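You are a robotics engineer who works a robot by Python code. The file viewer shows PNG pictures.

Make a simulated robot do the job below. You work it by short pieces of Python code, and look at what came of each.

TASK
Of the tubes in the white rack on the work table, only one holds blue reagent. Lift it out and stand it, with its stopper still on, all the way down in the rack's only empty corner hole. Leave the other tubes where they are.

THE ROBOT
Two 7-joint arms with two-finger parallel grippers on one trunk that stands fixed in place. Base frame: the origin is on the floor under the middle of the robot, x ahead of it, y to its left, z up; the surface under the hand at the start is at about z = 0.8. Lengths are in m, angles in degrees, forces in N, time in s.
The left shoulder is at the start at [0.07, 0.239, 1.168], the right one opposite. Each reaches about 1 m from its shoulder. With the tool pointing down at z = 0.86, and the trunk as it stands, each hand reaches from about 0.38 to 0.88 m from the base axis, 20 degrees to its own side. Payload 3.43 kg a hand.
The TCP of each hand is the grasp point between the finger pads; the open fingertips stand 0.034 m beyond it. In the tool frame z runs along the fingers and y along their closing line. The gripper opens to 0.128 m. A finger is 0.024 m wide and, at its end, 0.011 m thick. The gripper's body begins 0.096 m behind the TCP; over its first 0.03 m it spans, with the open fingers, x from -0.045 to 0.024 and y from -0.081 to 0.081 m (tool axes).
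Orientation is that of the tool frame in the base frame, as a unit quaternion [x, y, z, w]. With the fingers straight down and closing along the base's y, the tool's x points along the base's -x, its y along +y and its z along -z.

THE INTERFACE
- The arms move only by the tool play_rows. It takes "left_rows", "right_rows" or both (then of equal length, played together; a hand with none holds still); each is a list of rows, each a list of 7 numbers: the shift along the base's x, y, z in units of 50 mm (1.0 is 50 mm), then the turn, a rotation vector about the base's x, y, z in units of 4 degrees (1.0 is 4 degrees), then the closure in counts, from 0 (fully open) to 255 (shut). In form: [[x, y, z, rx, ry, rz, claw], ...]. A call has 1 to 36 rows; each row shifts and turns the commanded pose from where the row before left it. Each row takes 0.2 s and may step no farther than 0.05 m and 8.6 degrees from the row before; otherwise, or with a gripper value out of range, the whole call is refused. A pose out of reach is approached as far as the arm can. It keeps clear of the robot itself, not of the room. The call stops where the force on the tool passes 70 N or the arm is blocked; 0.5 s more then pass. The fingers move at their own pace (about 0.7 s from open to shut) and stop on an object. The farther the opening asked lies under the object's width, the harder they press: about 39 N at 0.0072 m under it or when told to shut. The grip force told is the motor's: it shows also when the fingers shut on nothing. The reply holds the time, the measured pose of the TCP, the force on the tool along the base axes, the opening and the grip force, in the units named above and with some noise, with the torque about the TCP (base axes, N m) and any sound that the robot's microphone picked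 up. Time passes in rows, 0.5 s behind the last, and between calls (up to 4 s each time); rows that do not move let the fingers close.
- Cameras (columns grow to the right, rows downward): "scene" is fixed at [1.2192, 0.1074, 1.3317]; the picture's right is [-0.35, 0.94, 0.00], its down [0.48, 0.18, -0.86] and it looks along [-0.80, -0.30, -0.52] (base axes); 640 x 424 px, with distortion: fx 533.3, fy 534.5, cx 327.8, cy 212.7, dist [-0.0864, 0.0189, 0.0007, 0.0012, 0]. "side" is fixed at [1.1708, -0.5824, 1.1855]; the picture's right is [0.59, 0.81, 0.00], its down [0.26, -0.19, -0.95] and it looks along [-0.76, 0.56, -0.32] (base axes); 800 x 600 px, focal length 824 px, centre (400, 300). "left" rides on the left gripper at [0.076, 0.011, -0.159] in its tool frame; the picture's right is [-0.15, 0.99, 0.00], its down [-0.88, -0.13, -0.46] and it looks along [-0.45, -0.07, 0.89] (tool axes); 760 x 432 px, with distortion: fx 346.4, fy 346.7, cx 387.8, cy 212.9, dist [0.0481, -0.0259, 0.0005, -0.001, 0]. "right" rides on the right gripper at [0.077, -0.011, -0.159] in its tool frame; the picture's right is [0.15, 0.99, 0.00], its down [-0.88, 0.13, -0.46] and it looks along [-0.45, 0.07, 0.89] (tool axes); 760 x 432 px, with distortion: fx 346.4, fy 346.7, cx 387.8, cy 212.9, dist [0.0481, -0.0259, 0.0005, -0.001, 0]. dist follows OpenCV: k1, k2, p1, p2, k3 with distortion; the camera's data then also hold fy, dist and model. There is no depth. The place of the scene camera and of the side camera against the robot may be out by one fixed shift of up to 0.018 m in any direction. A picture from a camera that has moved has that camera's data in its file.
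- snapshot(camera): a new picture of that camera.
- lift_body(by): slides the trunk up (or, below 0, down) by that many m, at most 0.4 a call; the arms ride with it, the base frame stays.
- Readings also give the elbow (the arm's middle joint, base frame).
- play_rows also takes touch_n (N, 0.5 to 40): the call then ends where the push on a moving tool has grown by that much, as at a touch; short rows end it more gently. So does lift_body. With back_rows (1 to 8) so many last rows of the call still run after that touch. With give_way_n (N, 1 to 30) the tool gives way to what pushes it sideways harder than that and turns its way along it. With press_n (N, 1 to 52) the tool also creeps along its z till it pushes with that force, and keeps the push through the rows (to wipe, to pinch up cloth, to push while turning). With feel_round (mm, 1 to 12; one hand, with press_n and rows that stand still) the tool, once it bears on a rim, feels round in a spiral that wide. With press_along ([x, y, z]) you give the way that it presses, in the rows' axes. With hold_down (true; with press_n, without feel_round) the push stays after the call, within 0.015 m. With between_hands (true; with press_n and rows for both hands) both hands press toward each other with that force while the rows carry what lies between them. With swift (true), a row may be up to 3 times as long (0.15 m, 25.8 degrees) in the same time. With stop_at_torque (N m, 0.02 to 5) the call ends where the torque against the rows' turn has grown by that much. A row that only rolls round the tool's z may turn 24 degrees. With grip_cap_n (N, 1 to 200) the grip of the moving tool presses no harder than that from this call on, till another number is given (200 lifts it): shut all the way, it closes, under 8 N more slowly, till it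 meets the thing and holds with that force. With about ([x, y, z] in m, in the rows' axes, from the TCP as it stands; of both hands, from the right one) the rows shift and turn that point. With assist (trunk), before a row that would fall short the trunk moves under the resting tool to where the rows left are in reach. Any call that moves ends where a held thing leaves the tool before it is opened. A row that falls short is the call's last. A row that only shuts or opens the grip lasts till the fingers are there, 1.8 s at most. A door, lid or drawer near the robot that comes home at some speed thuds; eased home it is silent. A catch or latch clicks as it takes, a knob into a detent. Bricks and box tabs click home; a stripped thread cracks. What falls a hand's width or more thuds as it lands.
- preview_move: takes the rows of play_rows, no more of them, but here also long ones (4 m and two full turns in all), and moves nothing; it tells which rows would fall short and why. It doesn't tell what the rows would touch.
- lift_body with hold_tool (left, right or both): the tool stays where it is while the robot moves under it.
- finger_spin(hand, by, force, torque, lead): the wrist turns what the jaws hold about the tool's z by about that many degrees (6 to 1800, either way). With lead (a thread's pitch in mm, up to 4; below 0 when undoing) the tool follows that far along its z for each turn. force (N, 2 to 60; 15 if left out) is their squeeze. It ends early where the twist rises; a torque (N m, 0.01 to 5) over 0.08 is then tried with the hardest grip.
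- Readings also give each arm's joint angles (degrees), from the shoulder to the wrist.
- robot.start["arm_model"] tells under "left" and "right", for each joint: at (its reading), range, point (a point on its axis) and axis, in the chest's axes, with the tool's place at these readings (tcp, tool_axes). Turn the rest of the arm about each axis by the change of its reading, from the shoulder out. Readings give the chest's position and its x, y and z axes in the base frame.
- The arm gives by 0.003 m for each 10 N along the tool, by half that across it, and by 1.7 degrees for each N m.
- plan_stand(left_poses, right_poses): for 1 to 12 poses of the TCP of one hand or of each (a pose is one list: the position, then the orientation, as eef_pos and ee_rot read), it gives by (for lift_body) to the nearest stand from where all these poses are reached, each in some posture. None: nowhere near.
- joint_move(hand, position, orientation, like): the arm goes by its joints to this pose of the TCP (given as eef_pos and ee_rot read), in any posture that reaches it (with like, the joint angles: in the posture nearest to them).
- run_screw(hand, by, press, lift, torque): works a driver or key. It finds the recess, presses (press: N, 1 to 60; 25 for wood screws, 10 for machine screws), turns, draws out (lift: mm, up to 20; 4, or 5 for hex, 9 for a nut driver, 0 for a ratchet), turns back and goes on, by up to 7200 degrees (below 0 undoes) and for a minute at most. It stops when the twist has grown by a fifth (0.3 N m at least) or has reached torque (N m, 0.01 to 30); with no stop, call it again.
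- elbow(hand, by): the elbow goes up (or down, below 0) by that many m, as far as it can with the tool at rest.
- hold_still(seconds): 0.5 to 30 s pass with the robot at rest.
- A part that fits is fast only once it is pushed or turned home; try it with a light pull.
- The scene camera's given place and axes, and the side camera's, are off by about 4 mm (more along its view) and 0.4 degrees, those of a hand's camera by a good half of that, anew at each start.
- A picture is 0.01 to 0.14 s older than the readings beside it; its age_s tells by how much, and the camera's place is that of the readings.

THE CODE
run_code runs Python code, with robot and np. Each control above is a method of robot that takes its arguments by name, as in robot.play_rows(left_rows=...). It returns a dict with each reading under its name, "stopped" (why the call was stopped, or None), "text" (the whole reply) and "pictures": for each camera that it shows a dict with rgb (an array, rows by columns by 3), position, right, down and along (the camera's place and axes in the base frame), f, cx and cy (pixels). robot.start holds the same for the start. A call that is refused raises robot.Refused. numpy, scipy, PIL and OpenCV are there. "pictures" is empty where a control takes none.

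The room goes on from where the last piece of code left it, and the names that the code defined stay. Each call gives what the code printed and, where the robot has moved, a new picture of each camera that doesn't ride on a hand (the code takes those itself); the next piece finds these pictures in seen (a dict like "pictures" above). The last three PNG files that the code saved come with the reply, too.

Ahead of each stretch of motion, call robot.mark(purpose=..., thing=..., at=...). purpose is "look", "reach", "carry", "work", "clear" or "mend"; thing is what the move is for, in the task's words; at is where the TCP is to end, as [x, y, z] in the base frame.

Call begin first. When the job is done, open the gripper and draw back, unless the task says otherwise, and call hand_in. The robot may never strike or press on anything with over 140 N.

Request:
begin()

```text
The code runs in /workdir/runs/start0.
time: 0.0
left_eef_pos: [0.5962, 0.101, 1.0521]
left_ee_rot: [0.0, 1.0, 0.001, -0.001]
left_force: [-0.7, 0.3, -0.2]
left_moment: [0.01, -0.02, 0.04]
left_opening: 0.1281
left_gripper_force: 0.1
left_joint angles: [88.2, 25.0, -67.9, 98.7, 91.4, -111.3, 73.6]
left_elbow: [0.4691, 0.3937, 1.1654]
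right_eef_pos: [0.6115, -0.3847, 1.0769]
right_ee_rot: [0.0, 1.0, -0.001, -0.001]
right_force: [-0.3, -0.1, 0.4]
right_moment: [0.01, 0.02, 0.01]
right_opening: 0.1278
right_gripper_force: 0.1
right_joint angles: [87.9, 52.1, -63.0, 93.6, -89.8, 115.3, -138.7]
right_elbow: [0.3577, -0.5597, 1.1741]
trunk travel left (down, up): [-0.648, 0.292]
chest position: [0.0056, -0.0016, 1.1686]
chest axes: [[1.0, -0.0002, -0.0045], [0.0002, 1.0, 0.001], [0.0045, -0.001, 1.0]]
at 0 s; pictures: scene, side
```

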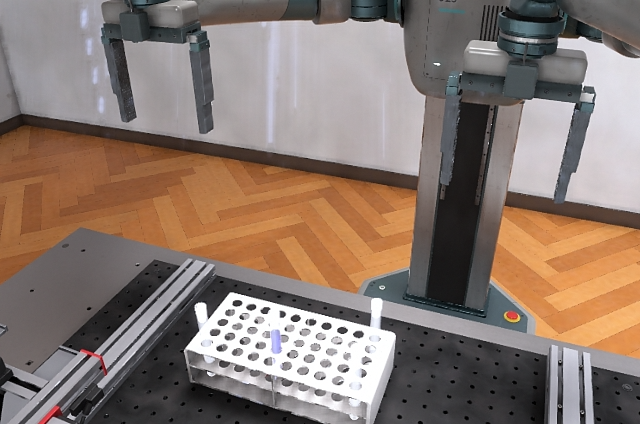

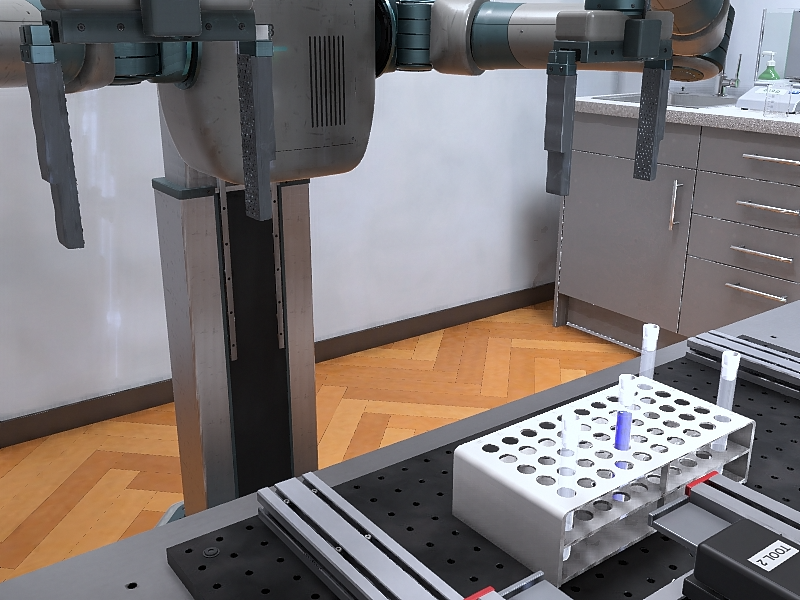

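```python
from PIL import Image
import cv2
print(robot.start.keys())
print(robot.start['pictures'].keys())
P={}
for c in ['scene','side','left','right']:
    r=robot.snapshot(camera=c)
    P[c]=r['pictures'][c]
    print(c,{k:v for k,v in P[c].items() if k!='rgb'})
def crop(p,box,s,name):
    im=Image.fromarray(p['rgb'] if isinstance(p,dict) else p).crop(box)
    im=im.resize((im.width*s,im.height*s),Image.BICUBIC); im.save(name)
crop(P['scene'],(170,270,420,424),5,'a.png')
crop(P['side'],(440,300,780,600),4,'b.png')
Image.fromarray(np.vstack([P['left']['rgb'],P['right']['rgb']])).save('c.png')
print(robot.start['arm_model'])
```

```text
dict_keys(['stopped', 'text', 'time', 'left_eef_pos', 'left_ee_rot', 'left_force', 'left_moment', 'left_opening', 'left_gripper_force', 'left_joint angles', 'left_elbow', 'right_eef_pos', 'right_ee_rot', 'right_force', 'right_moment', 'right_opening', 'right_gripper_force', 'right_joint angles', 'right_elbow', 'trunk travel left (down, up)', 'chest position', 'chest axes', 'pictures', 'arm_model'])
dict_keys(['scene', 'right', 'left', 'side'])
scene {'position': array([1.2192, 0.1074, 1.3317]), 'right': array([-0.3491,  0.9371,  0.    ]), 'down': array([ 0.4832,  0.18  , -0.8568]), 'along': array([-0.8029, -0.2991, -0.5156]), 'f': 533.3, 'cx': 327.8, 'cy': 212.7, 'fy': 534.5, 'dist': array([-0.0864,  0.0189,  0.0007,  0.0012,  0.    ]), 'model': 'radial', 'age_s': 0.082}
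side {'position': array([ 1.1708, -0.5824,  1.1855]), 'right': array([0.5917, 0.8061, 0.    ]), 'down': array([ 0.2606, -0.1913, -0.9463]), 'along': array([-0.7629,  0.5599, -0.3233]), 'f': 824.2, 'cx': 400.0, 'cy': 300.0, 'age_s': 0.072}
left {'position': array([0.5196, 0.1095, 1.2109]), 'right': array([1.470e-01, 9.892e-01, 4.000e-04]), 'down': array([ 0.8819, -0.1312,  0.4529]), 'along': array([ 0.448 , -0.0662, -0.8916]), 'f': 346.4, 'cx': 387.8, 'cy': 212.9, 'fy': 346.7, 'dist': array([ 0.0481, -0.0259,  0.0005, -0.001 ,  0.    ]), 'model': 'radial', 'age_s': 0.044}
right {'position': array([ 0.5358, -0.3939,  1.2359]), 'right': array([-1.457e-01,  9.893e-01, -4.000e-04]), 'down': array([0.8812, 0.13  , 0.4545]), 'along': array([ 0.4497,  0.0659, -0.8908]), 'f': 346.4, 'cx': 387.8, 'cy': 212.9, 'fy': 346.7, 'dist': array([ 0.0481, -0.0259,  0.0005, -0.001 ,  0.    ]), 'model': 'radial', 'age_s': 0.049}
{'left': {'at': [88.16, 24.98, -67.89, 98.67, 91.42, -111.3, 73.63], 'range': [[-66.0, 170.0], [-23.0, 147.0], [-147.0, 147.0], [2.0, 144.0], [-164.0, 164.0], [-115.0, 115.0], [-172.0, 172.0]], 'point': [[0.0648, 0.1645, 0.0005], [0.0648, 0.2406, 0.0004], [0.1812, 0.2949, -0.0028], [0.4661, 0.3941, 0.0015], [0.5253, 0.3073, 0.0419], [0.5849, 0.1028, 0.1257], [0.5853, 0.1028, 0.0707]], 'axis': [[0.0, -1.0, 0.001], [0.0276, 0.001, 0.9996], [-0.9061, -0.4222, 0.0254], [0.1334, -0.3422, -0.9301], [-0.2602, 0.8935, -0.366], [-0.9593, -0.2823, -0.0071], [-0.0076, 0.0009, 1.0]], 'slides': [False, False, False, False, False, False, False], 'tcp': [0.5867, 0.1026, -0.1103], 'tool_axes': [[-1.0, -0.0004, -0.0076], [-0.0004, 1.0, -0.0009], [0.0076, -0.0009, -1.0]]}, 'right': {'at': [87.95, 52.07, -63.0, 93.59, -89.84, 115.27, -138.74], 'range': [[-66.0, 170.0], [-23.0, 147.0], [-147.0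, 147.0], [2.0, 144.0], [-164.0, 164.0], [-115.0, 115.0], [-172.0, 172.0]], 'point': [[0.0648, -0.1621, 0.0008], [0.0648, -0.2383, 0.0009], [0.1437, -0.3396, -0.0015], [0.3514, -0.5583, 0.0071], [0.4458, -0.5186, 0.0538], [0.6007, -0.3821, 0.1526], [0.6011, -0.3822, 0.0976]], 'axis': [[0.0, -1.0, 0.001], [-0.0313, -0.001, -0.9995], [0.6144, -0.7888, -0.0185], [-0.3299, -0.2781, 0.9021], [0.6768, 0.5965, 0.4315], [-0.659, 0.7521, -0.0061], [0.0079, -0.0012, -1.0]], 'slides': [False, False, False, False, False, False, False], 'tcp': [0.6025, -0.3824, -0.0834], 'tool_axes': [[-1.0, 0.0006, -0.0079], [0.0006, 1.0, -0.0012], [0.0079, -0.0012, -1.0]]}}
at 0 s; pictures: a.png, b.png, c.png
```

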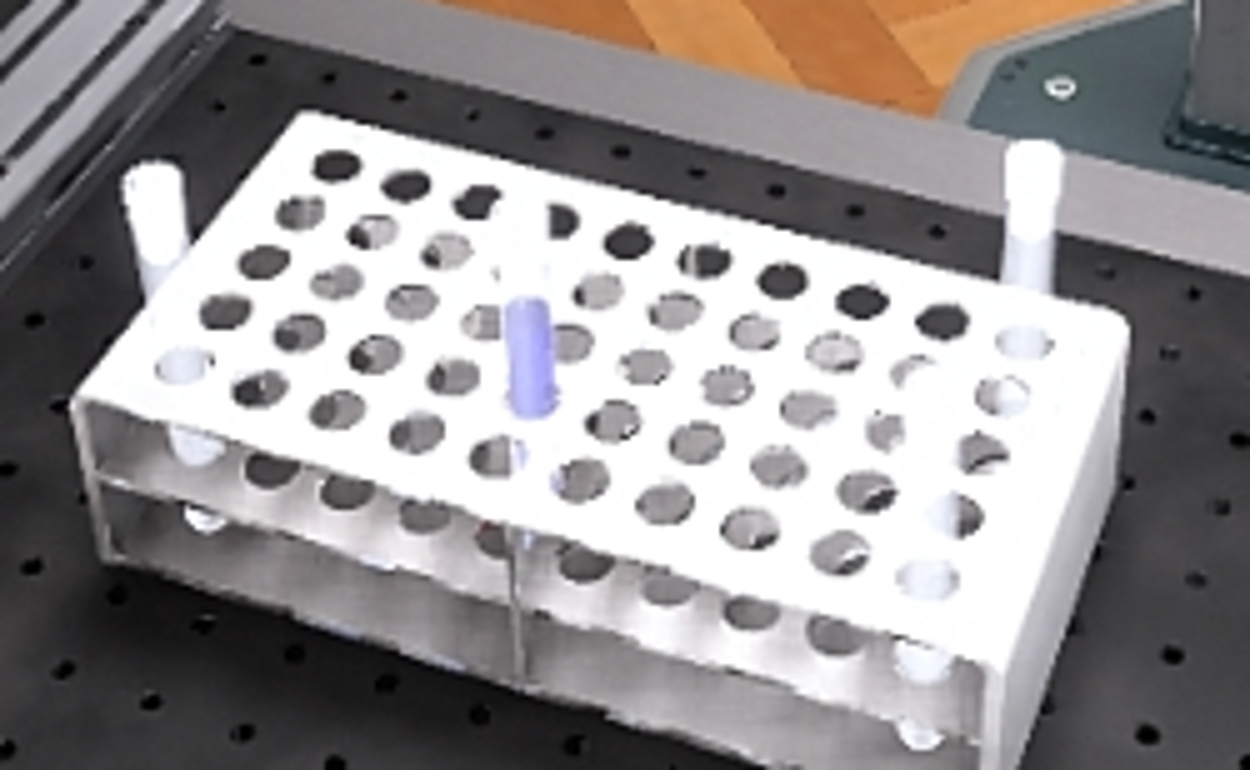

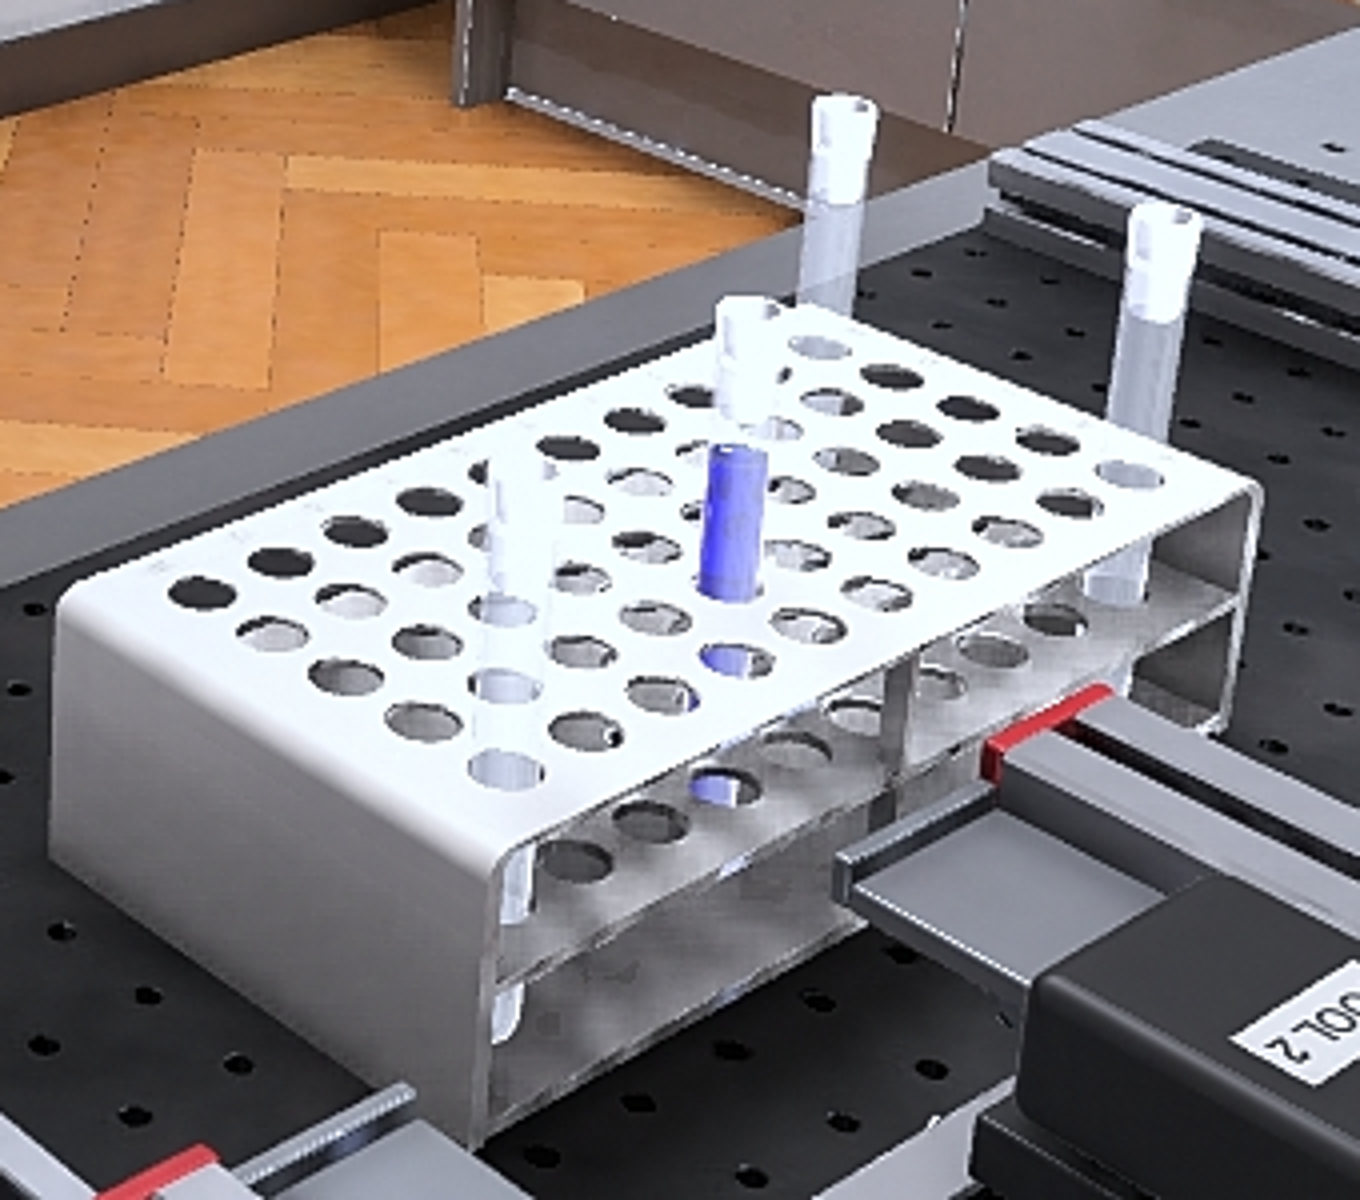

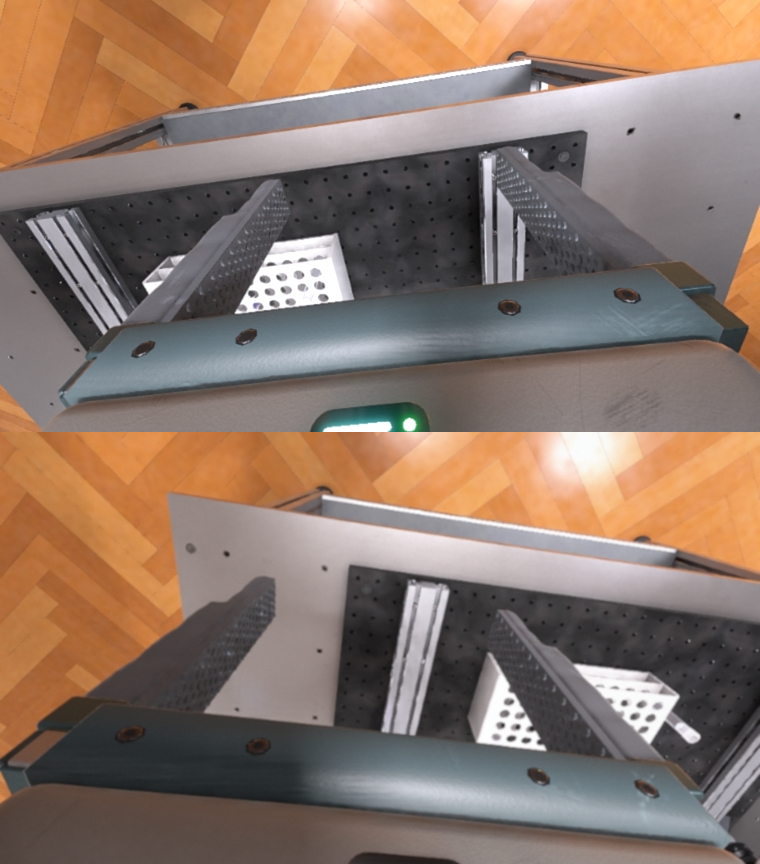

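```python
from scipy.optimize import least_squares
from scipy.spatial.transform import Rotation as Rot
def proj(p,X,dpos=np.zeros(3),drot=np.zeros(3)):
    X=np.atleast_2d(X).astype(float)
    R=np.array([p['right'],p['down'],p['along']])
    R=R@Rot.from_rotvec(drot).as_matrix().T
    c=(X-p['position']-dpos)@R.T
    x=c[:,0]/c[:,2]; y=c[:,1]/c[:,2]
    if 'dist' in p:
        k1,k2,p1,p2,k3=p['dist']; r2=x*x+y*y; f=1+k1*r2+k2*r2*r2+k3*r2**3
        x,y=x*f+2*p1*x*y+p2*(r2+2*x*x), y*f+p1*(r2+2*y*y)+2*p2*x*y
    return np.c_[p['f']*x+p['cx'],p.get('fy',p['f'])*y+p['cy']]
def ray(p,uv,drot=np.zeros(3)):
    K=np.array([[p['f'],0,p['cx']],[0,p.get('fy',p['f']),p['cy']],[0,0,1]])
    n=cv2.undistortPoints(np.array([[uv]],float),K,np.array(p.get('dist',np.zeros(5)),float))[0,0]
    d=n[0]*np.array(p['right'])+n[1]*np.array(p['down'])+np.array(p['along'])
    d=Rot.from_rotvec(drot).apply(d)
    return d/np.linalg.norm(d)
def tri(obs):
    A=np.zeros((3,3));b=np.zeros(3)
    for o,d in obs:
        M=np.eye(3)-np.outer(d,d);A+=M;b+=M@o
    X=np.linalg.solve(A,b)
    return X,[np.linalg.norm(np.cross(X-o,d)) for o,d in obs]
sc={(0,0):(337,165),(0,1):(406,185),(0,4):(629,241),(0,5):(705,261),(0,6):(783,281),(0,7):(862,301),(0,8):(942,321),(0,9):(1024,342),
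(1,0):(300,212),(1,1):(372,231),(1,2):(446,250),(1,4):(598,291),(1,5):(675,311),(1,6):(754,331),(1,7):(834,352),(1,9):(1002,395),
(2,0):(264,261),(2,1):(337,282),(2,2):(412,301),(2,5):(646,366),(2,6):(727,386),(2,7):(808,409),(2,9):(983,453),
(3,0):(225,311),(3,1):(299,332),(3,2):(375,354),(3,3):(453,376),(3,5):(613,421),(3,6):(696,443),(3,7):(779,466),(3,8):(866,491),
(4,0):(184,366),(4,1):(260,388),(4,2):(337,410),(4,3):(417,433),(4,4):(498,456),(4,5):(581,480),(4,6):(665,504),(4,7):(750,528),(4,8):(839,552),(4,9):(928,578)}
sd={(0,0):(202,593),(0,1):(280,562),(0,2):(356,531),(0,3):(429,501),(0,5):(568,447),(0,6):(635,421),(0,9):(820,346),
(1,0):(272,633),(1,1):(351,600),(1,2):(427,569),(1,5):(640,482),(1,8):(832,402),(1,9):(891,376),
(2,0):(346,676),(2,1):(427,641),(2,2):(502,609),(2,4):(647,547),(2,7):(846,461),(2,8):(908,433),(2,9):(968,408),
(3,0):(423,721),(3,1):(505,686),(3,2):(582,652),(3,3):(655,619),(3,5):(796,555),(3,6):(861,525),(3,7):(926,495),(3,8):(987,467),(3,9):(1047,440),
(4,0):(506,769),(4,1):(586,731),(4,2):(662,694),(4,3):(737,660),(4,4):(808,626),(4,5):(877,594),(4,6):(943,563),(4,7):(1007,532),(4,8):(1070,503),(4,9):(1129,474)}
sc={k:(170+v[0]/5-.5,270+v[1]/5-.5) for k,v in sc.items()}
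sd={k:(440+v[0]/4-.5,300+v[1]/4-.5) for k,v in sd.items()}
for k in [(0,0),(0,9),(4,0),(4,9),(3,3),(3,5)]:
    X,e=tri([(P['scene']['position'],ray(P['scene'],sc[k])),(P['side']['position'],ray(P['side'],sd[k]))]);print(k,X.round(4),np.round(e,4))
def hole(g,i,j):
    x0,y0,z0,th,pi_,pj=g
    return np.array([x0+np.cos(th)*i*pi_-np.sin(th)*j*pj,y0+np.sin(th)*i*pi_+np.cos(th)*j*pj,z0])
def res(v):
    g=v[:6];r=[]
    for p,d,o in((P['scene'],sc,v[6:12]),(P['side'],sd,v[12:18])):
        X=np.array([hole(g,*k) for k in d]);r+=list(((proj(p,X,o[:3],o[3:])-np.array(list(d.values())))/0.4).ravel())
        r+=list(o[:3]/0.006)+list(o[3:]/np.radians(0.3))
    return r
s=least_squares(res,np.r_[0.55,-0.2,0.87,0,0.025,0.025,np.zeros(12)])
print(s.x.round(4),np.degrees(s.x[3]),np.std(s.fun))
G=s.x[:6]
crop(P['left'],(130,210,380,330),5,'a.png')
crop(P['right'],(450,200,720,340),5,'b.png')
for c in ['left','right']:
    print(c,[(k,proj(P[c],hole(G,*k)).round(1)) for k in [(0,0),(0,9),(4,0),(4,9),(3,4)]])
```

```text
(0, 0) [ 0.7571 -0.1922  0.8716] [0.0008 0.0008]
(0, 9) [ 0.7564 -0.0049  0.872 ] [0.0011 0.0011]
(4, 0) [ 0.8352 -0.1914  0.8715] [0.0009 0.0009]
(4, 9) [ 0.8339 -0.0041  0.8719] [0.0008 0.0008]
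(3, 3) [ 0.8152 -0.1293  0.8714] [0.0007 0.0007]
(3, 5) [ 0.8151 -0.0876  0.8717] [0.0007 0.0007]
[ 7.566e-01 -1.924e-01  8.707e-01  8.600e-03  1.950e-02  2.090e-02
  4.000e-04 -2.000e-04  1.000e-03  1.100e-03  6.000e-04 -6.000e-04
 -4.000e-04  2.000e-04 -1.000e-03  2.000e-04 -1.700e-03  8.000e-04] 0.49138067122488943 0.3948250826386201
left [((0, 0), array([[171.1, 290.6]])), ((0, 9), array([[322.3, 270.1]])), ((4, 0), array([[196.6, 336.9]])), ((4, 9), array([[336.6, 318.9]])), ((3, 4), array([[253.5, 317.7]]))]
right [((0, 0), array([[520.9, 256.6]])), ((0, 9), array([[665. , 274.1]])), ((4, 0), array([[503.3, 304.2]])), ((4, 9), array([[637. , 319.8]])), ((3, 4), array([[568.4, 300.1]]))]
at 0 s; pictures: a.png, b.png
```

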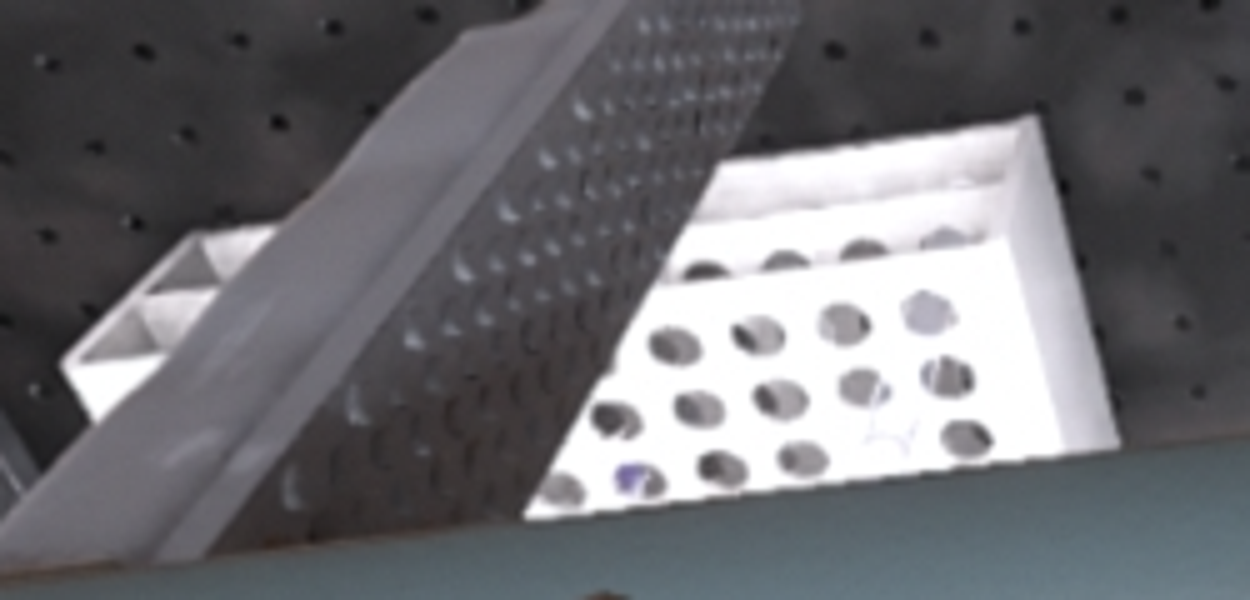

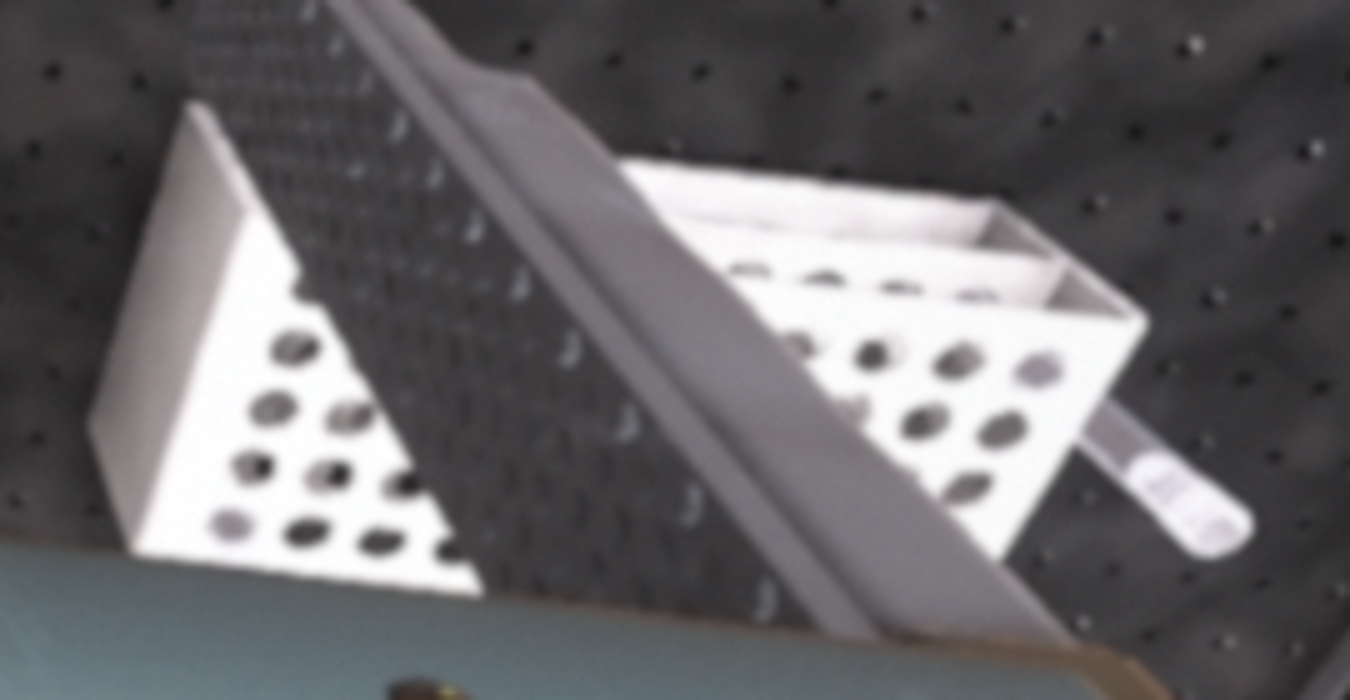

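```python
lf={(0,9):(929,313),(0,8):(844,324),(0,7):(758,335),(0,6):(676,345),(1,9):(947,377),(1,8):(864,388),(1,7):(780,399),(1,6):(698,409),(1,5):(616,419),(2,9):(966,439),(2,7):(803,459),(2,6):(722,469),(2,5):(640,480)}
rt={(1,0):(295,347),(2,0):(274,409),(3,0):(253,467),(4,0):(231,525),(2,1):(351,416),(3,1):(329,475),(4,1):(307,533),(4,2):(381,541),(0,9):(1038,369),(0,8):(958,361),(0,7):(879,354),(1,9):(1002,429),(1,8):(925,422),(2,9):(967,487)}
lf={k:(130+v[0]/5-.5,210+v[1]/5-.5) for k,v in lf.items()}
rt={k:(450+v[0]/5-.5,200+v[1]/5-.5) for k,v in rt.items()}
def res(v):
    g=v[:6];r=[];sh=v[30:33]
    for n,(p,d) in enumerate(((P['scene'],sc),(P['side'],sd),(P['left'],lf),(P['right'],rt))):
        o=v[6+6*n:12+6*n]
        X=np.array([hole(g,*k) for k in d]);r+=list(((proj(p,X,o[:3]+(sh if n<2 else 0),o[3:])-np.array(list(d.values())))/0.25).ravel())
        r+=list(o[:3]/(0.003 if n<2 else 0.0015))+list(o[3:]/np.radians(0.25 if n<2 else 0.15))
    return r+list(sh/0.01)
s=least_squares(res,np.r_[G,np.zeros(27)])
np.set_printoptions(suppress=True,linewidth=150)
print(s.x[:6].round(4),s.x[6:30].reshape(4,6).round(4),s.x[30:].round(4),np.std(s.fun))
print(np.sqrt(np.diag(np.linalg.inv(s.jac.T@s.jac)))[:6].round(4))
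G=s.x[:6]; CAL={'scene':(s.x[6:9]+s.x[30:],s.x[9:12]),'side':(s.x[12:15]+s.x[30:],s.x[15:18]),'left':(s.x[18:21],s.x[21:24]),'right':(s.x[24:27],s.x[27:30])}
# average multiple frames for less grain
def avg(c,n=6):
    ps=[robot.snapshot(camera=c)['pictures'][c] for _ in range(n)]
    p=dict(ps[0]);p['rgb']=np.mean([q['rgb'] for q in ps],0).round().astype(np.uint8)
    for k in ['position','right','down','along']:p[k]=np.mean([q[k] for q in ps],0)
    return p
A={c:avg(c) for c in ['scene','side']}
def hi(p,lo=170): return (np.clip((p['rgb'].astype(float)-lo)/(255-lo),0,1)**1.5*255).astype(np.uint8)
crop(hi(A['side'],120),(590,360,670,480),10,'a.png')
crop(hi(A['scene'],190),(250,295,310,365),14,'b.png')
crop(A['side'],(620,310,770,470),8,'c.png')
print(robot.snapshot(camera='side')['time'])
```

```text
[ 0.7581 -0.2016  0.8709  0.0081  0.0195  0.0209] [[ 0.0006 -0.0005  0.0009  0.0014  0.0014 -0.0013]
 [-0.0004 -0.0004 -0.0008 -0.0002 -0.0015  0.0008]
 [-0.0002 -0.0001  0.0002 -0.0014  0.0001  0.0031]
 [ 0.0001  0.0003 -0.0003  0.0031  0.0009 -0.0025]] [ 0.0024 -0.0091  0.0006] 0.6458723036027222
[0.0016 0.0012 0.002  0.0019 0.0001 0.0001]
Traceback (most recent call last):
  File "code3", line 29, in <module>
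    print(robot.snapshot(camera='side')['time'])
          ~~~~~~~~~~~~~~~~~~~~~~~~~~~~~^^^^^^^^
KeyError: 'time'
at 0 s; pictures: a.png, b.png, c.png
```

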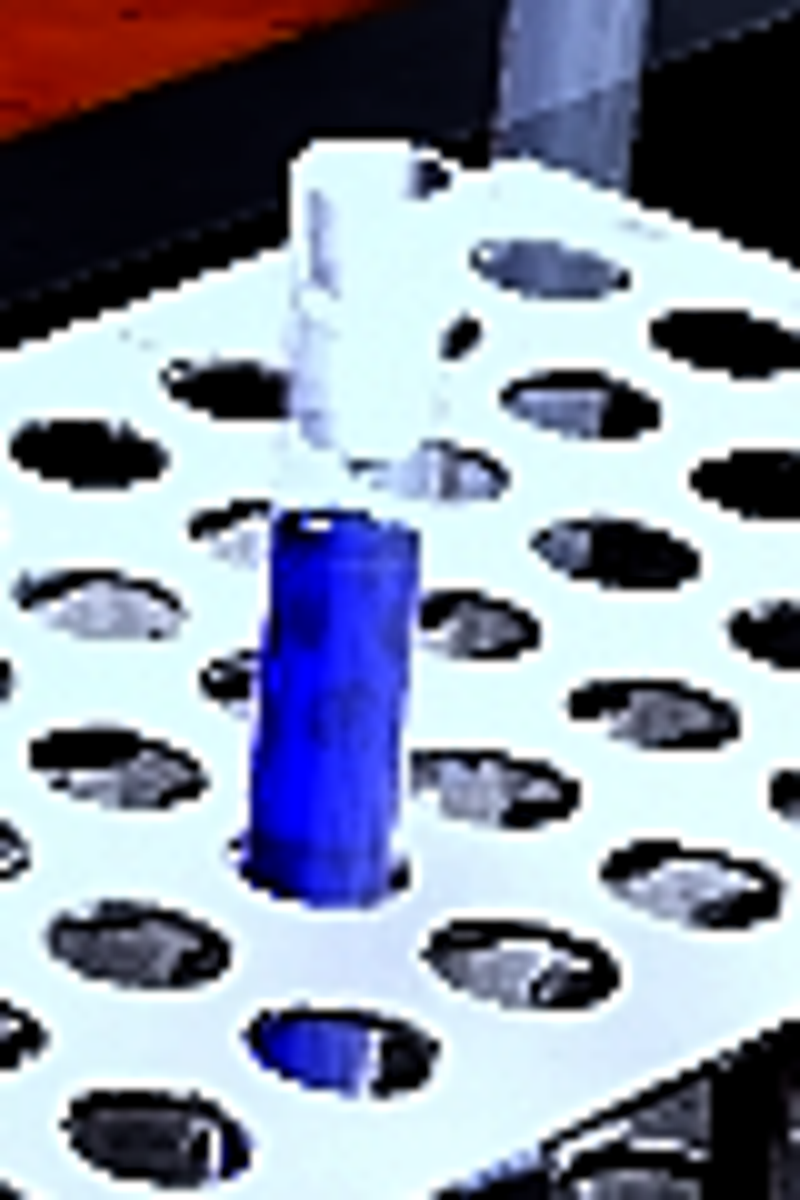

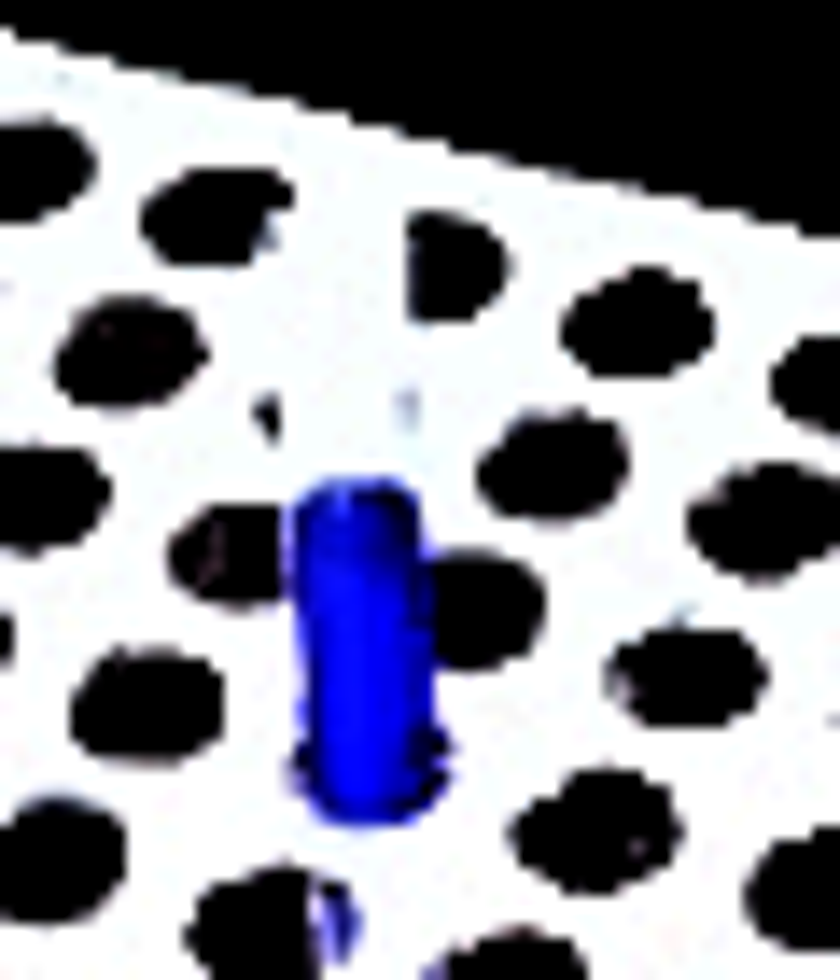

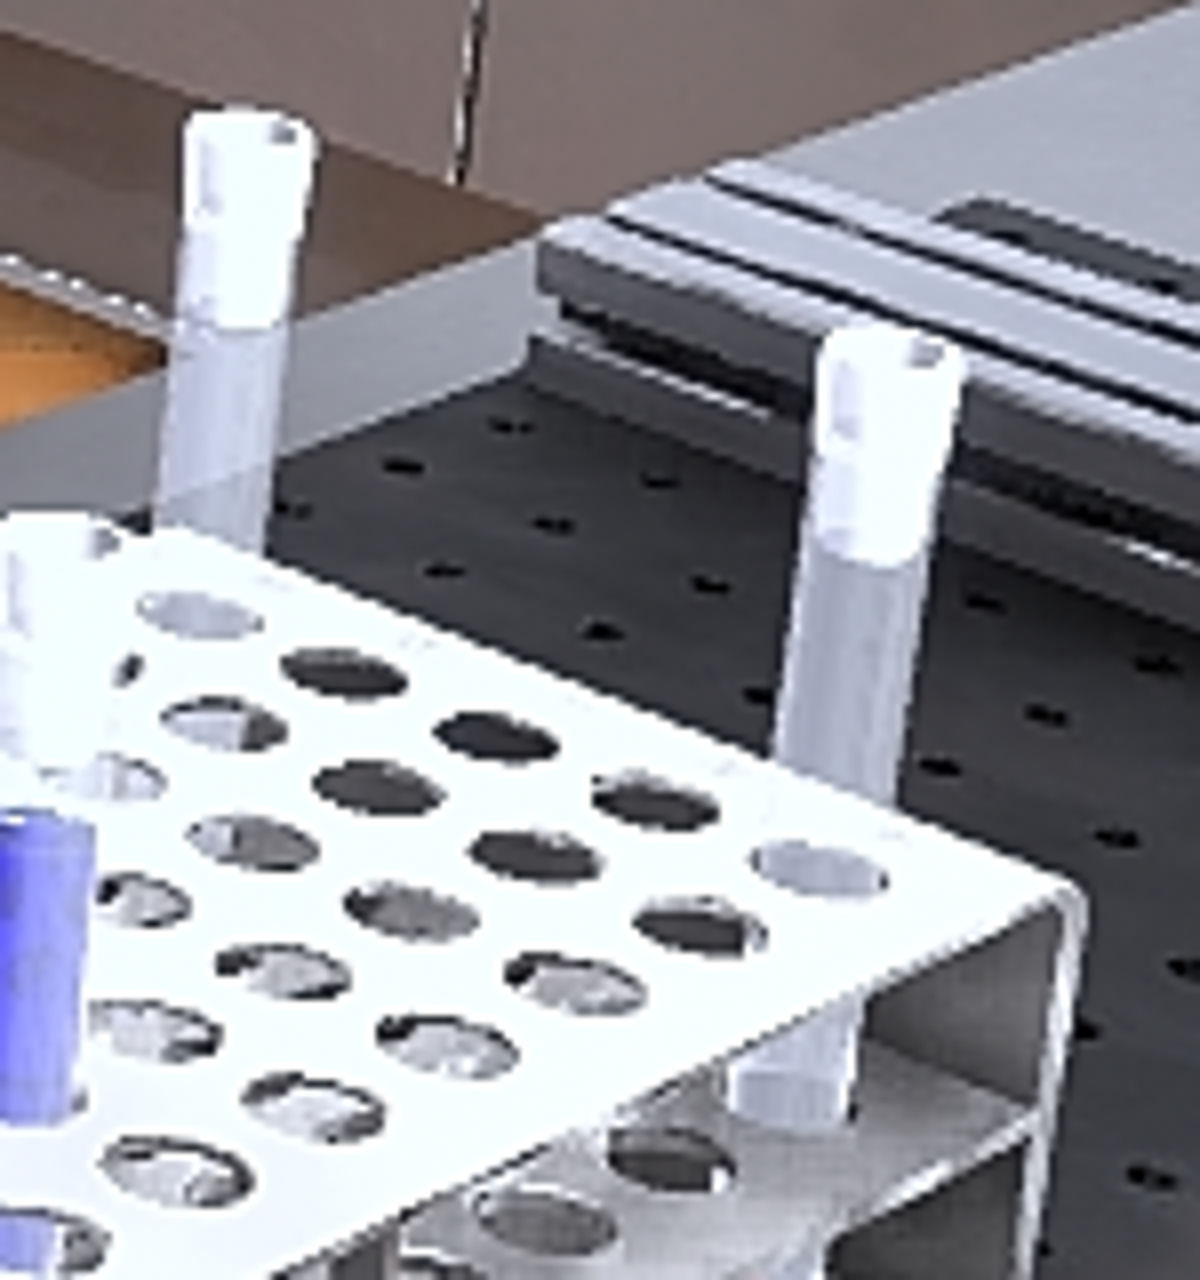

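```python
def R_(c,uv,p=None):
    p=p or P[c];return (p['position']+CAL[c][0],ray(p,uv,CAL[c][1]))
def PJ(c,X,p=None): return proj(p or P[c],X,*CAL[c])
def uv(box,s,u,v): return (box[0]+u/s-.5,box[1]+v/s-.5)
def onvert(c,u,h):
    o,d=R_(c,u);X,e=tri([(o,d),(h,np.array([0,0,1.]))]);t=(X-o)@d;Y=o+t*d;return Y.round(4),(Y-h).round(4)
H=lambda i,j:hole(G,i,j)
print('blue hole',H(3,4),'target',H(0,0))
print('top 0,9',onvert('side',uv((620,310),8,251,126),H(0,9)))
print('top 4,9',onvert('side',uv((620,310),8,891,345),H(4,9)))
print('capbottom 4,9',onvert('side',uv((620,310),8,880,445),H(4,9)))
print('plug bottom 4,9',onvert('side',uv((620,310),8,866,545),H(4,9)))
print('tube edges',onvert('side',uv((620,310),8,788,650),H(4,9)),onvert('side',uv((620,310),8,916,660),H(4,9)))
print('cap edges',onvert('side',uv((620,310),8,815,385),H(4,9)),onvert('side',uv((620,310),8,960,395),H(4,9)))
print('hole edges',onvert('side',uv((620,310),8,432,730),H(2,9)),onvert('side',uv((620,310),8,560,742),H(2,9)))
print('blue top',onvert('side',uv((590,360),10,375,168),H(3,4)))
print('blue liquid top',onvert('side',uv((590,360),10,347,535),H(3,4)),onvert('scene',uv((250,295),14,357,525),H(3,4)))
print('blue base',onvert('side',uv((590,360),10,318,870),H(3,4)),onvert('scene',uv((250,295),14,372,770),H(3,4)))
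# rack corner
ct,e=tri([R_('side',uv((440,300),4,492,880)),R_('scene',uv((170,270),5,73,405))]);print(ct,e)
cb,e=tri([R_('side',uv((440,300),4,474,1148)),R_('scene',uv((170,270),5,105,562))]);print(cb,e)
print('mid shelf',tri([R_('side',uv((440,300),4,497,988)),R_('scene',uv((170,270),5,98,477))]))
print('tube bottom',onvert('side',uv((440,300),4,497,1042),H(4,0)))
print('table hole',tri([R_('side',(210,552)),R_('scene',(161,266))]))
print(tri([R_('side',(210,552)),R_('right',(365,158))]))
crop(A['side'],(0,0,300,270),4,'a.png')
crop(A['scene'],(80,0,240,150),7,'b.png')
crop(A['side'],(500,0,700,210),5,'c.png')
```

```text
blue hole [ 0.81603127 -0.11754863  0.87094459] target [ 0.75813873 -0.20157546  0.87094459]
top 0,9 (array([ 0.7566, -0.0136,  0.9296]), array([-0.    , -0.    ,  0.0587]))
top 4,9 (array([ 0.8345, -0.013 ,  0.9297]), array([-0.0002, -0.0001,  0.0587]))
capbottom 4,9 (array([ 0.8348, -0.0129,  0.9188]), array([0.0001, 0.0001, 0.0478]))
plug bottom 4,9 (array([ 0.8348, -0.0129,  0.9077]), array([0.0001, 0.0001, 0.0368]))
tube edges (array([ 0.8297, -0.0159,  0.8949]), array([-0.005 , -0.003 ,  0.0239])) (array([ 0.8402, -0.0098,  0.896 ]), array([0.0055, 0.0031, 0.0251]))
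cap edges (array([ 0.8289, -0.0164,  0.9242]), array([-0.0058, -0.0035,  0.0533])) (array([ 0.8406, -0.0096,  0.9254]), array([0.0059, 0.0034, 0.0545]))
hole edges (array([ 0.7902, -0.0169,  0.8706]), array([-0.0055, -0.0036, -0.0004])) (array([ 0.8012, -0.0098,  0.8714]), array([0.0055, 0.0035, 0.0004]))
blue top (array([ 0.8155, -0.118 ,  0.9297]), array([-0.0006, -0.0004,  0.0588]))
blue liquid top (array([ 0.8159, -0.1176,  0.8992]), array([-0.0001, -0.0001,  0.0282])) (array([ 0.8159, -0.1173,  0.8986]), array([-0.0001,  0.0002,  0.0276]))
blue base (array([ 0.8162, -0.1174,  0.8704]), array([ 0.0001,  0.0001, -0.0006])) (array([ 0.816 , -0.1175,  0.8704]), array([-0.    ,  0.0001, -0.0005]))
[ 0.85340221 -0.22212552  0.86600145] [np.float64(5.7013167168218386e-05), np.float64(5.7013167168305644e-05)]
[ 0.85372241 -0.2217514   0.81177643] [np.float64(0.0002371235524771384), np.float64(0.00023712355247722128)]
mid shelf (array([ 0.85351039, -0.21874828,  0.84308856]), [np.float64(0.00021752990582348832), np.float64(0.00021752990582369052)])
tube bottom (array([ 0.8379, -0.1996,  0.8147]), array([ 0.0016,  0.0014, -0.0563]))
table hole (array([ 0.66695992, -0.39868982,  0.81068791]), [np.float64(0.0036576023194929063), np.float64(0.0036576023194930555)])
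(array([ 0.67601638, -0.40111216,  0.81296676]), [np.float64(0.00020854976164208774), np.float64(0.00020854976164215664)])
at 0 s; pictures: a.png, b.png, c.png
```

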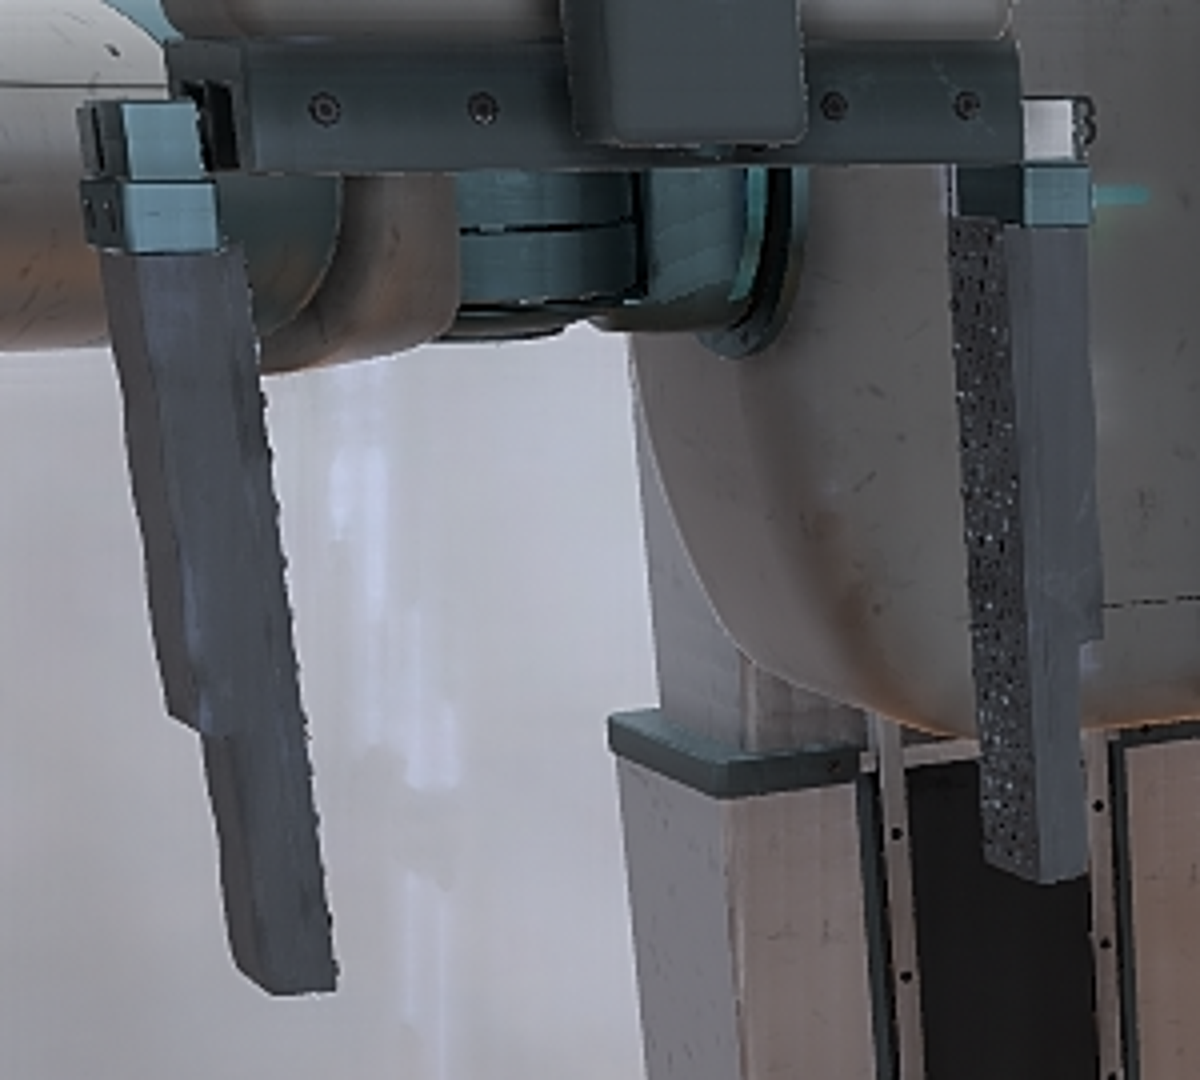

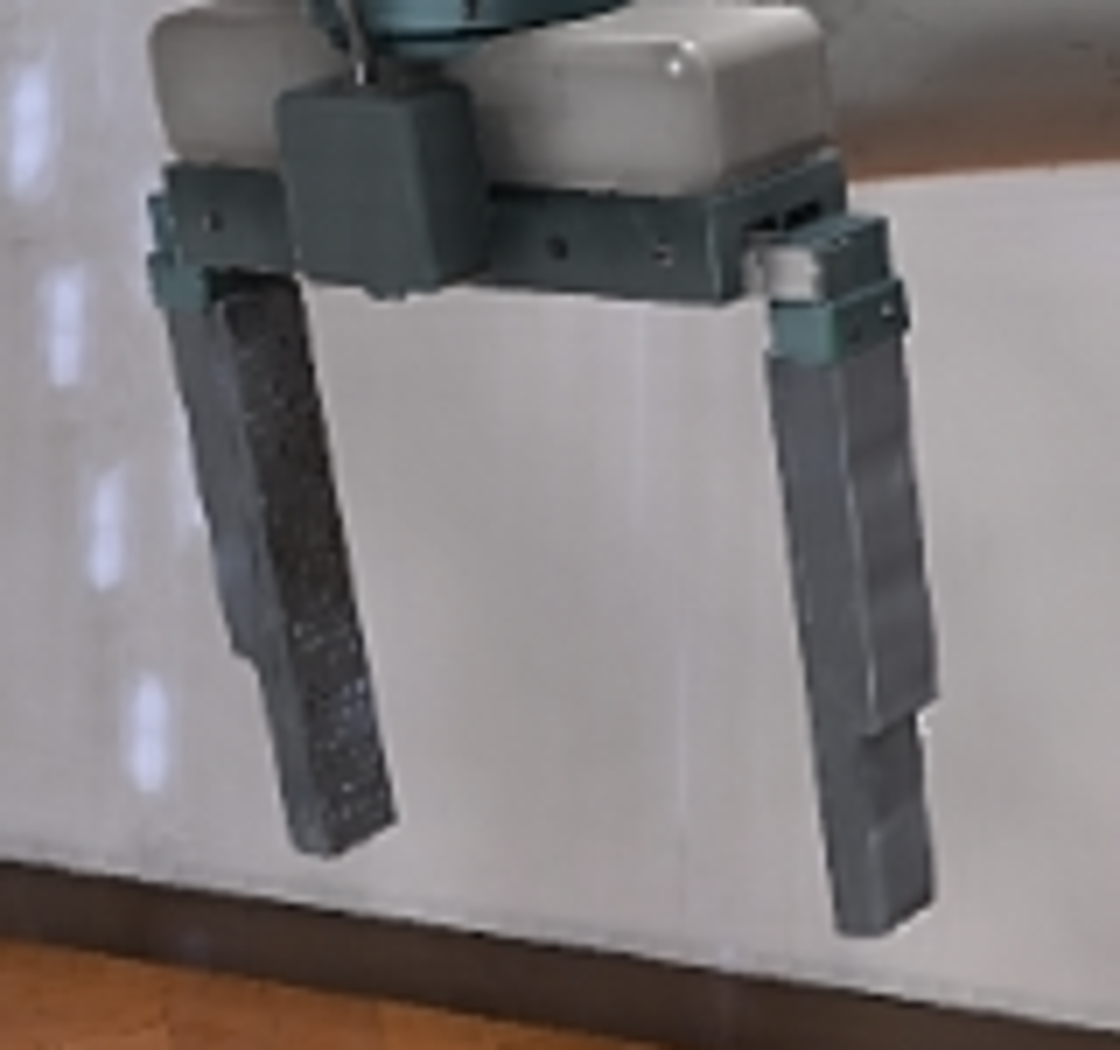

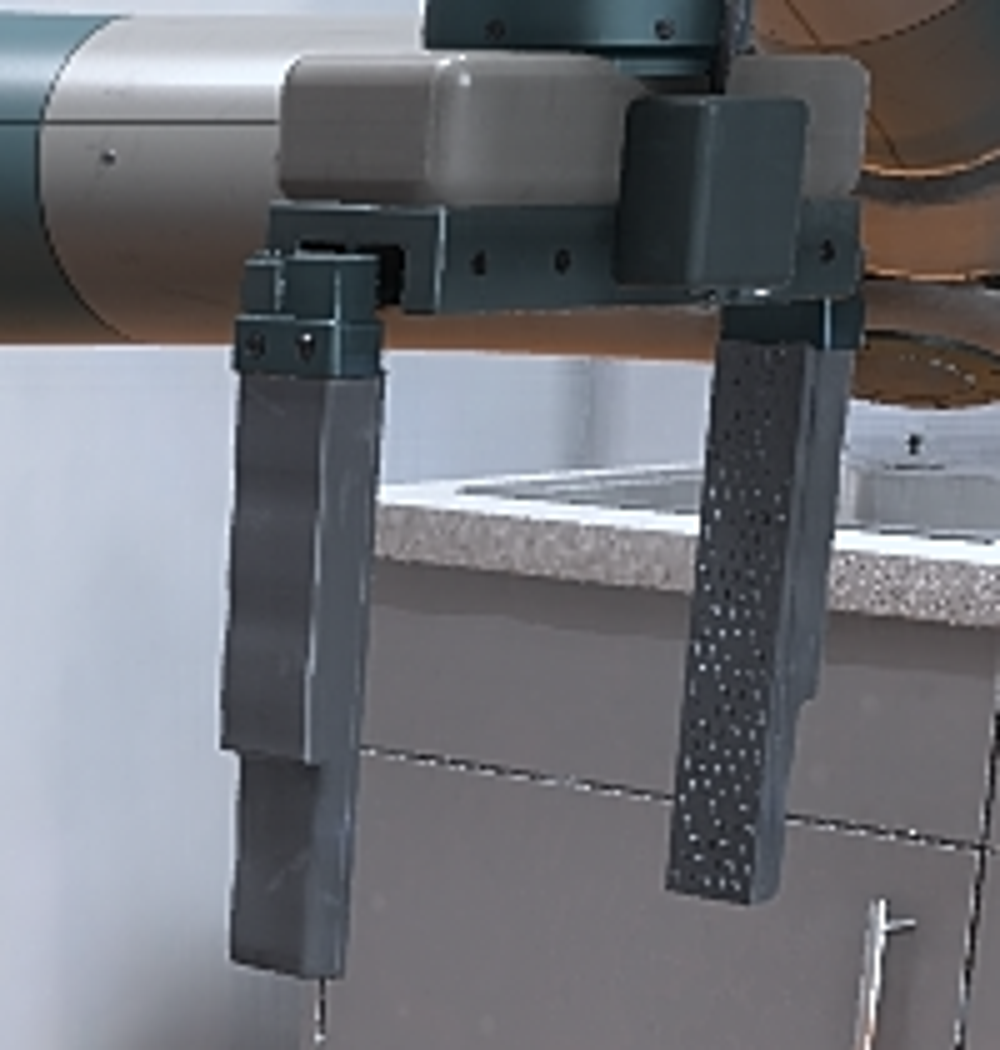

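```python
S=robot.start
def tool(r,h,pt): return np.array(r[h+'_eef_pos'])+Rot.from_quat(r[h+'_ee_rot']).apply(pt)
FT=[('side','right',(-.012,-.064,.034),uv((0,0),4,337,990)),('side','right',(-.012,.064,.034),uv((0,0),4,1040,883)),('side','right',(.012,.064,.034),uv((0,0),4,986,860)),
('scene','right',(-.012,-.064,.034),uv((80,0),7,331,857)),('scene','right',(.012,-.064,.034),uv((80,0),7,397,823)),('scene','right',(-.012,.064,.034),uv((80,0),7,838,936)),
('side','left',(-.012,-.064,.034),uv((500,0),5,343,977)),('side','left',(-.012,.064,.034),uv((500,0),5,751,904)),('side','left',(.012,.064,.034),uv((500,0),5,667,888))]
for c,h,pt,u in FT: print(c,h,pt,(PJ(c,tool(S,h,pt))[0]-u).round(1))
RG=Rot.from_euler('y',-45,degrees=True)*Rot.from_quat([0,1,0,0])
print(RG.as_matrix().round(3),RG.as_quat())
zt=RG.apply([0,0,1])
grasp=np.r_[H(3,4)[:2],0.896]-0.026*zt
pre=grasp-0.055*zt
print(grasp,pre)
def claw(o): return 255*(1-o/0.128)
def path(p0,R0,p1,R1,n,c0,c1,ease=True):
    t=np.linspace(0,1,n+1); s=t*t*(3-2*t) if ease else t
    rv=(R1*R0.inv()).as_rotvec(degrees=True)
    return [list(np.r_[(np.array(p1)-p0)*d/0.05,rv*d/4,c0+(c1-c0)*si]) for d,si in zip(np.diff(s),s[1:])]
rows=path(np.array(S['right_eef_pos']),Rot.from_quat(S['right_ee_rot']),pre,RG,14,0,claw(0.04))
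d=H(0,0)-H(3,4)
ex=[list(np.r_[v/0.05,0,0,0,claw(.04)]) for v in [grasp-pre,np.array([0,0,.075]),d,np.array([0,0,-.075]),-0.08*zt]]
print(robot.preview_move(right_rows=rows+ex))
```

```text
side right (-0.012, -0.064, 0.034) [-0.2 -2.6]
side right (-0.012, 0.064, 0.034) [-1.3 -1.8]
side right (0.012, 0.064, 0.034) [-2.1 -1.9]
scene right (-0.012, -0.064, 0.034) [-0.5 -1.1]
scene right (0.012, -0.064, 0.034) [ 0.1 -1.7]
scene right (-0.012, 0.064, 0.034) [-0.8 -1.5]
side left (-0.012, -0.064, 0.034) [ 2.7 -3.2]
side left (-0.012, 0.064, 0.034) [ 1.4 -2.6]
side left (0.012, 0.064, 0.034) [ 0.6 -2.6]
[[-0.707  0.     0.707]
 [ 0.     1.     0.   ]
 [-0.707  0.    -0.707]] [0.         0.92387953 0.         0.38268343]
[ 0.79764649 -0.11754863  0.91438478] [ 0.75875562 -0.11754863  0.95327565]
{'stopped': None, 'text': 'every row is in reach', 'every row is in reach': '', 'pictures': {}}
at 0 s; pictures: scene, side
```

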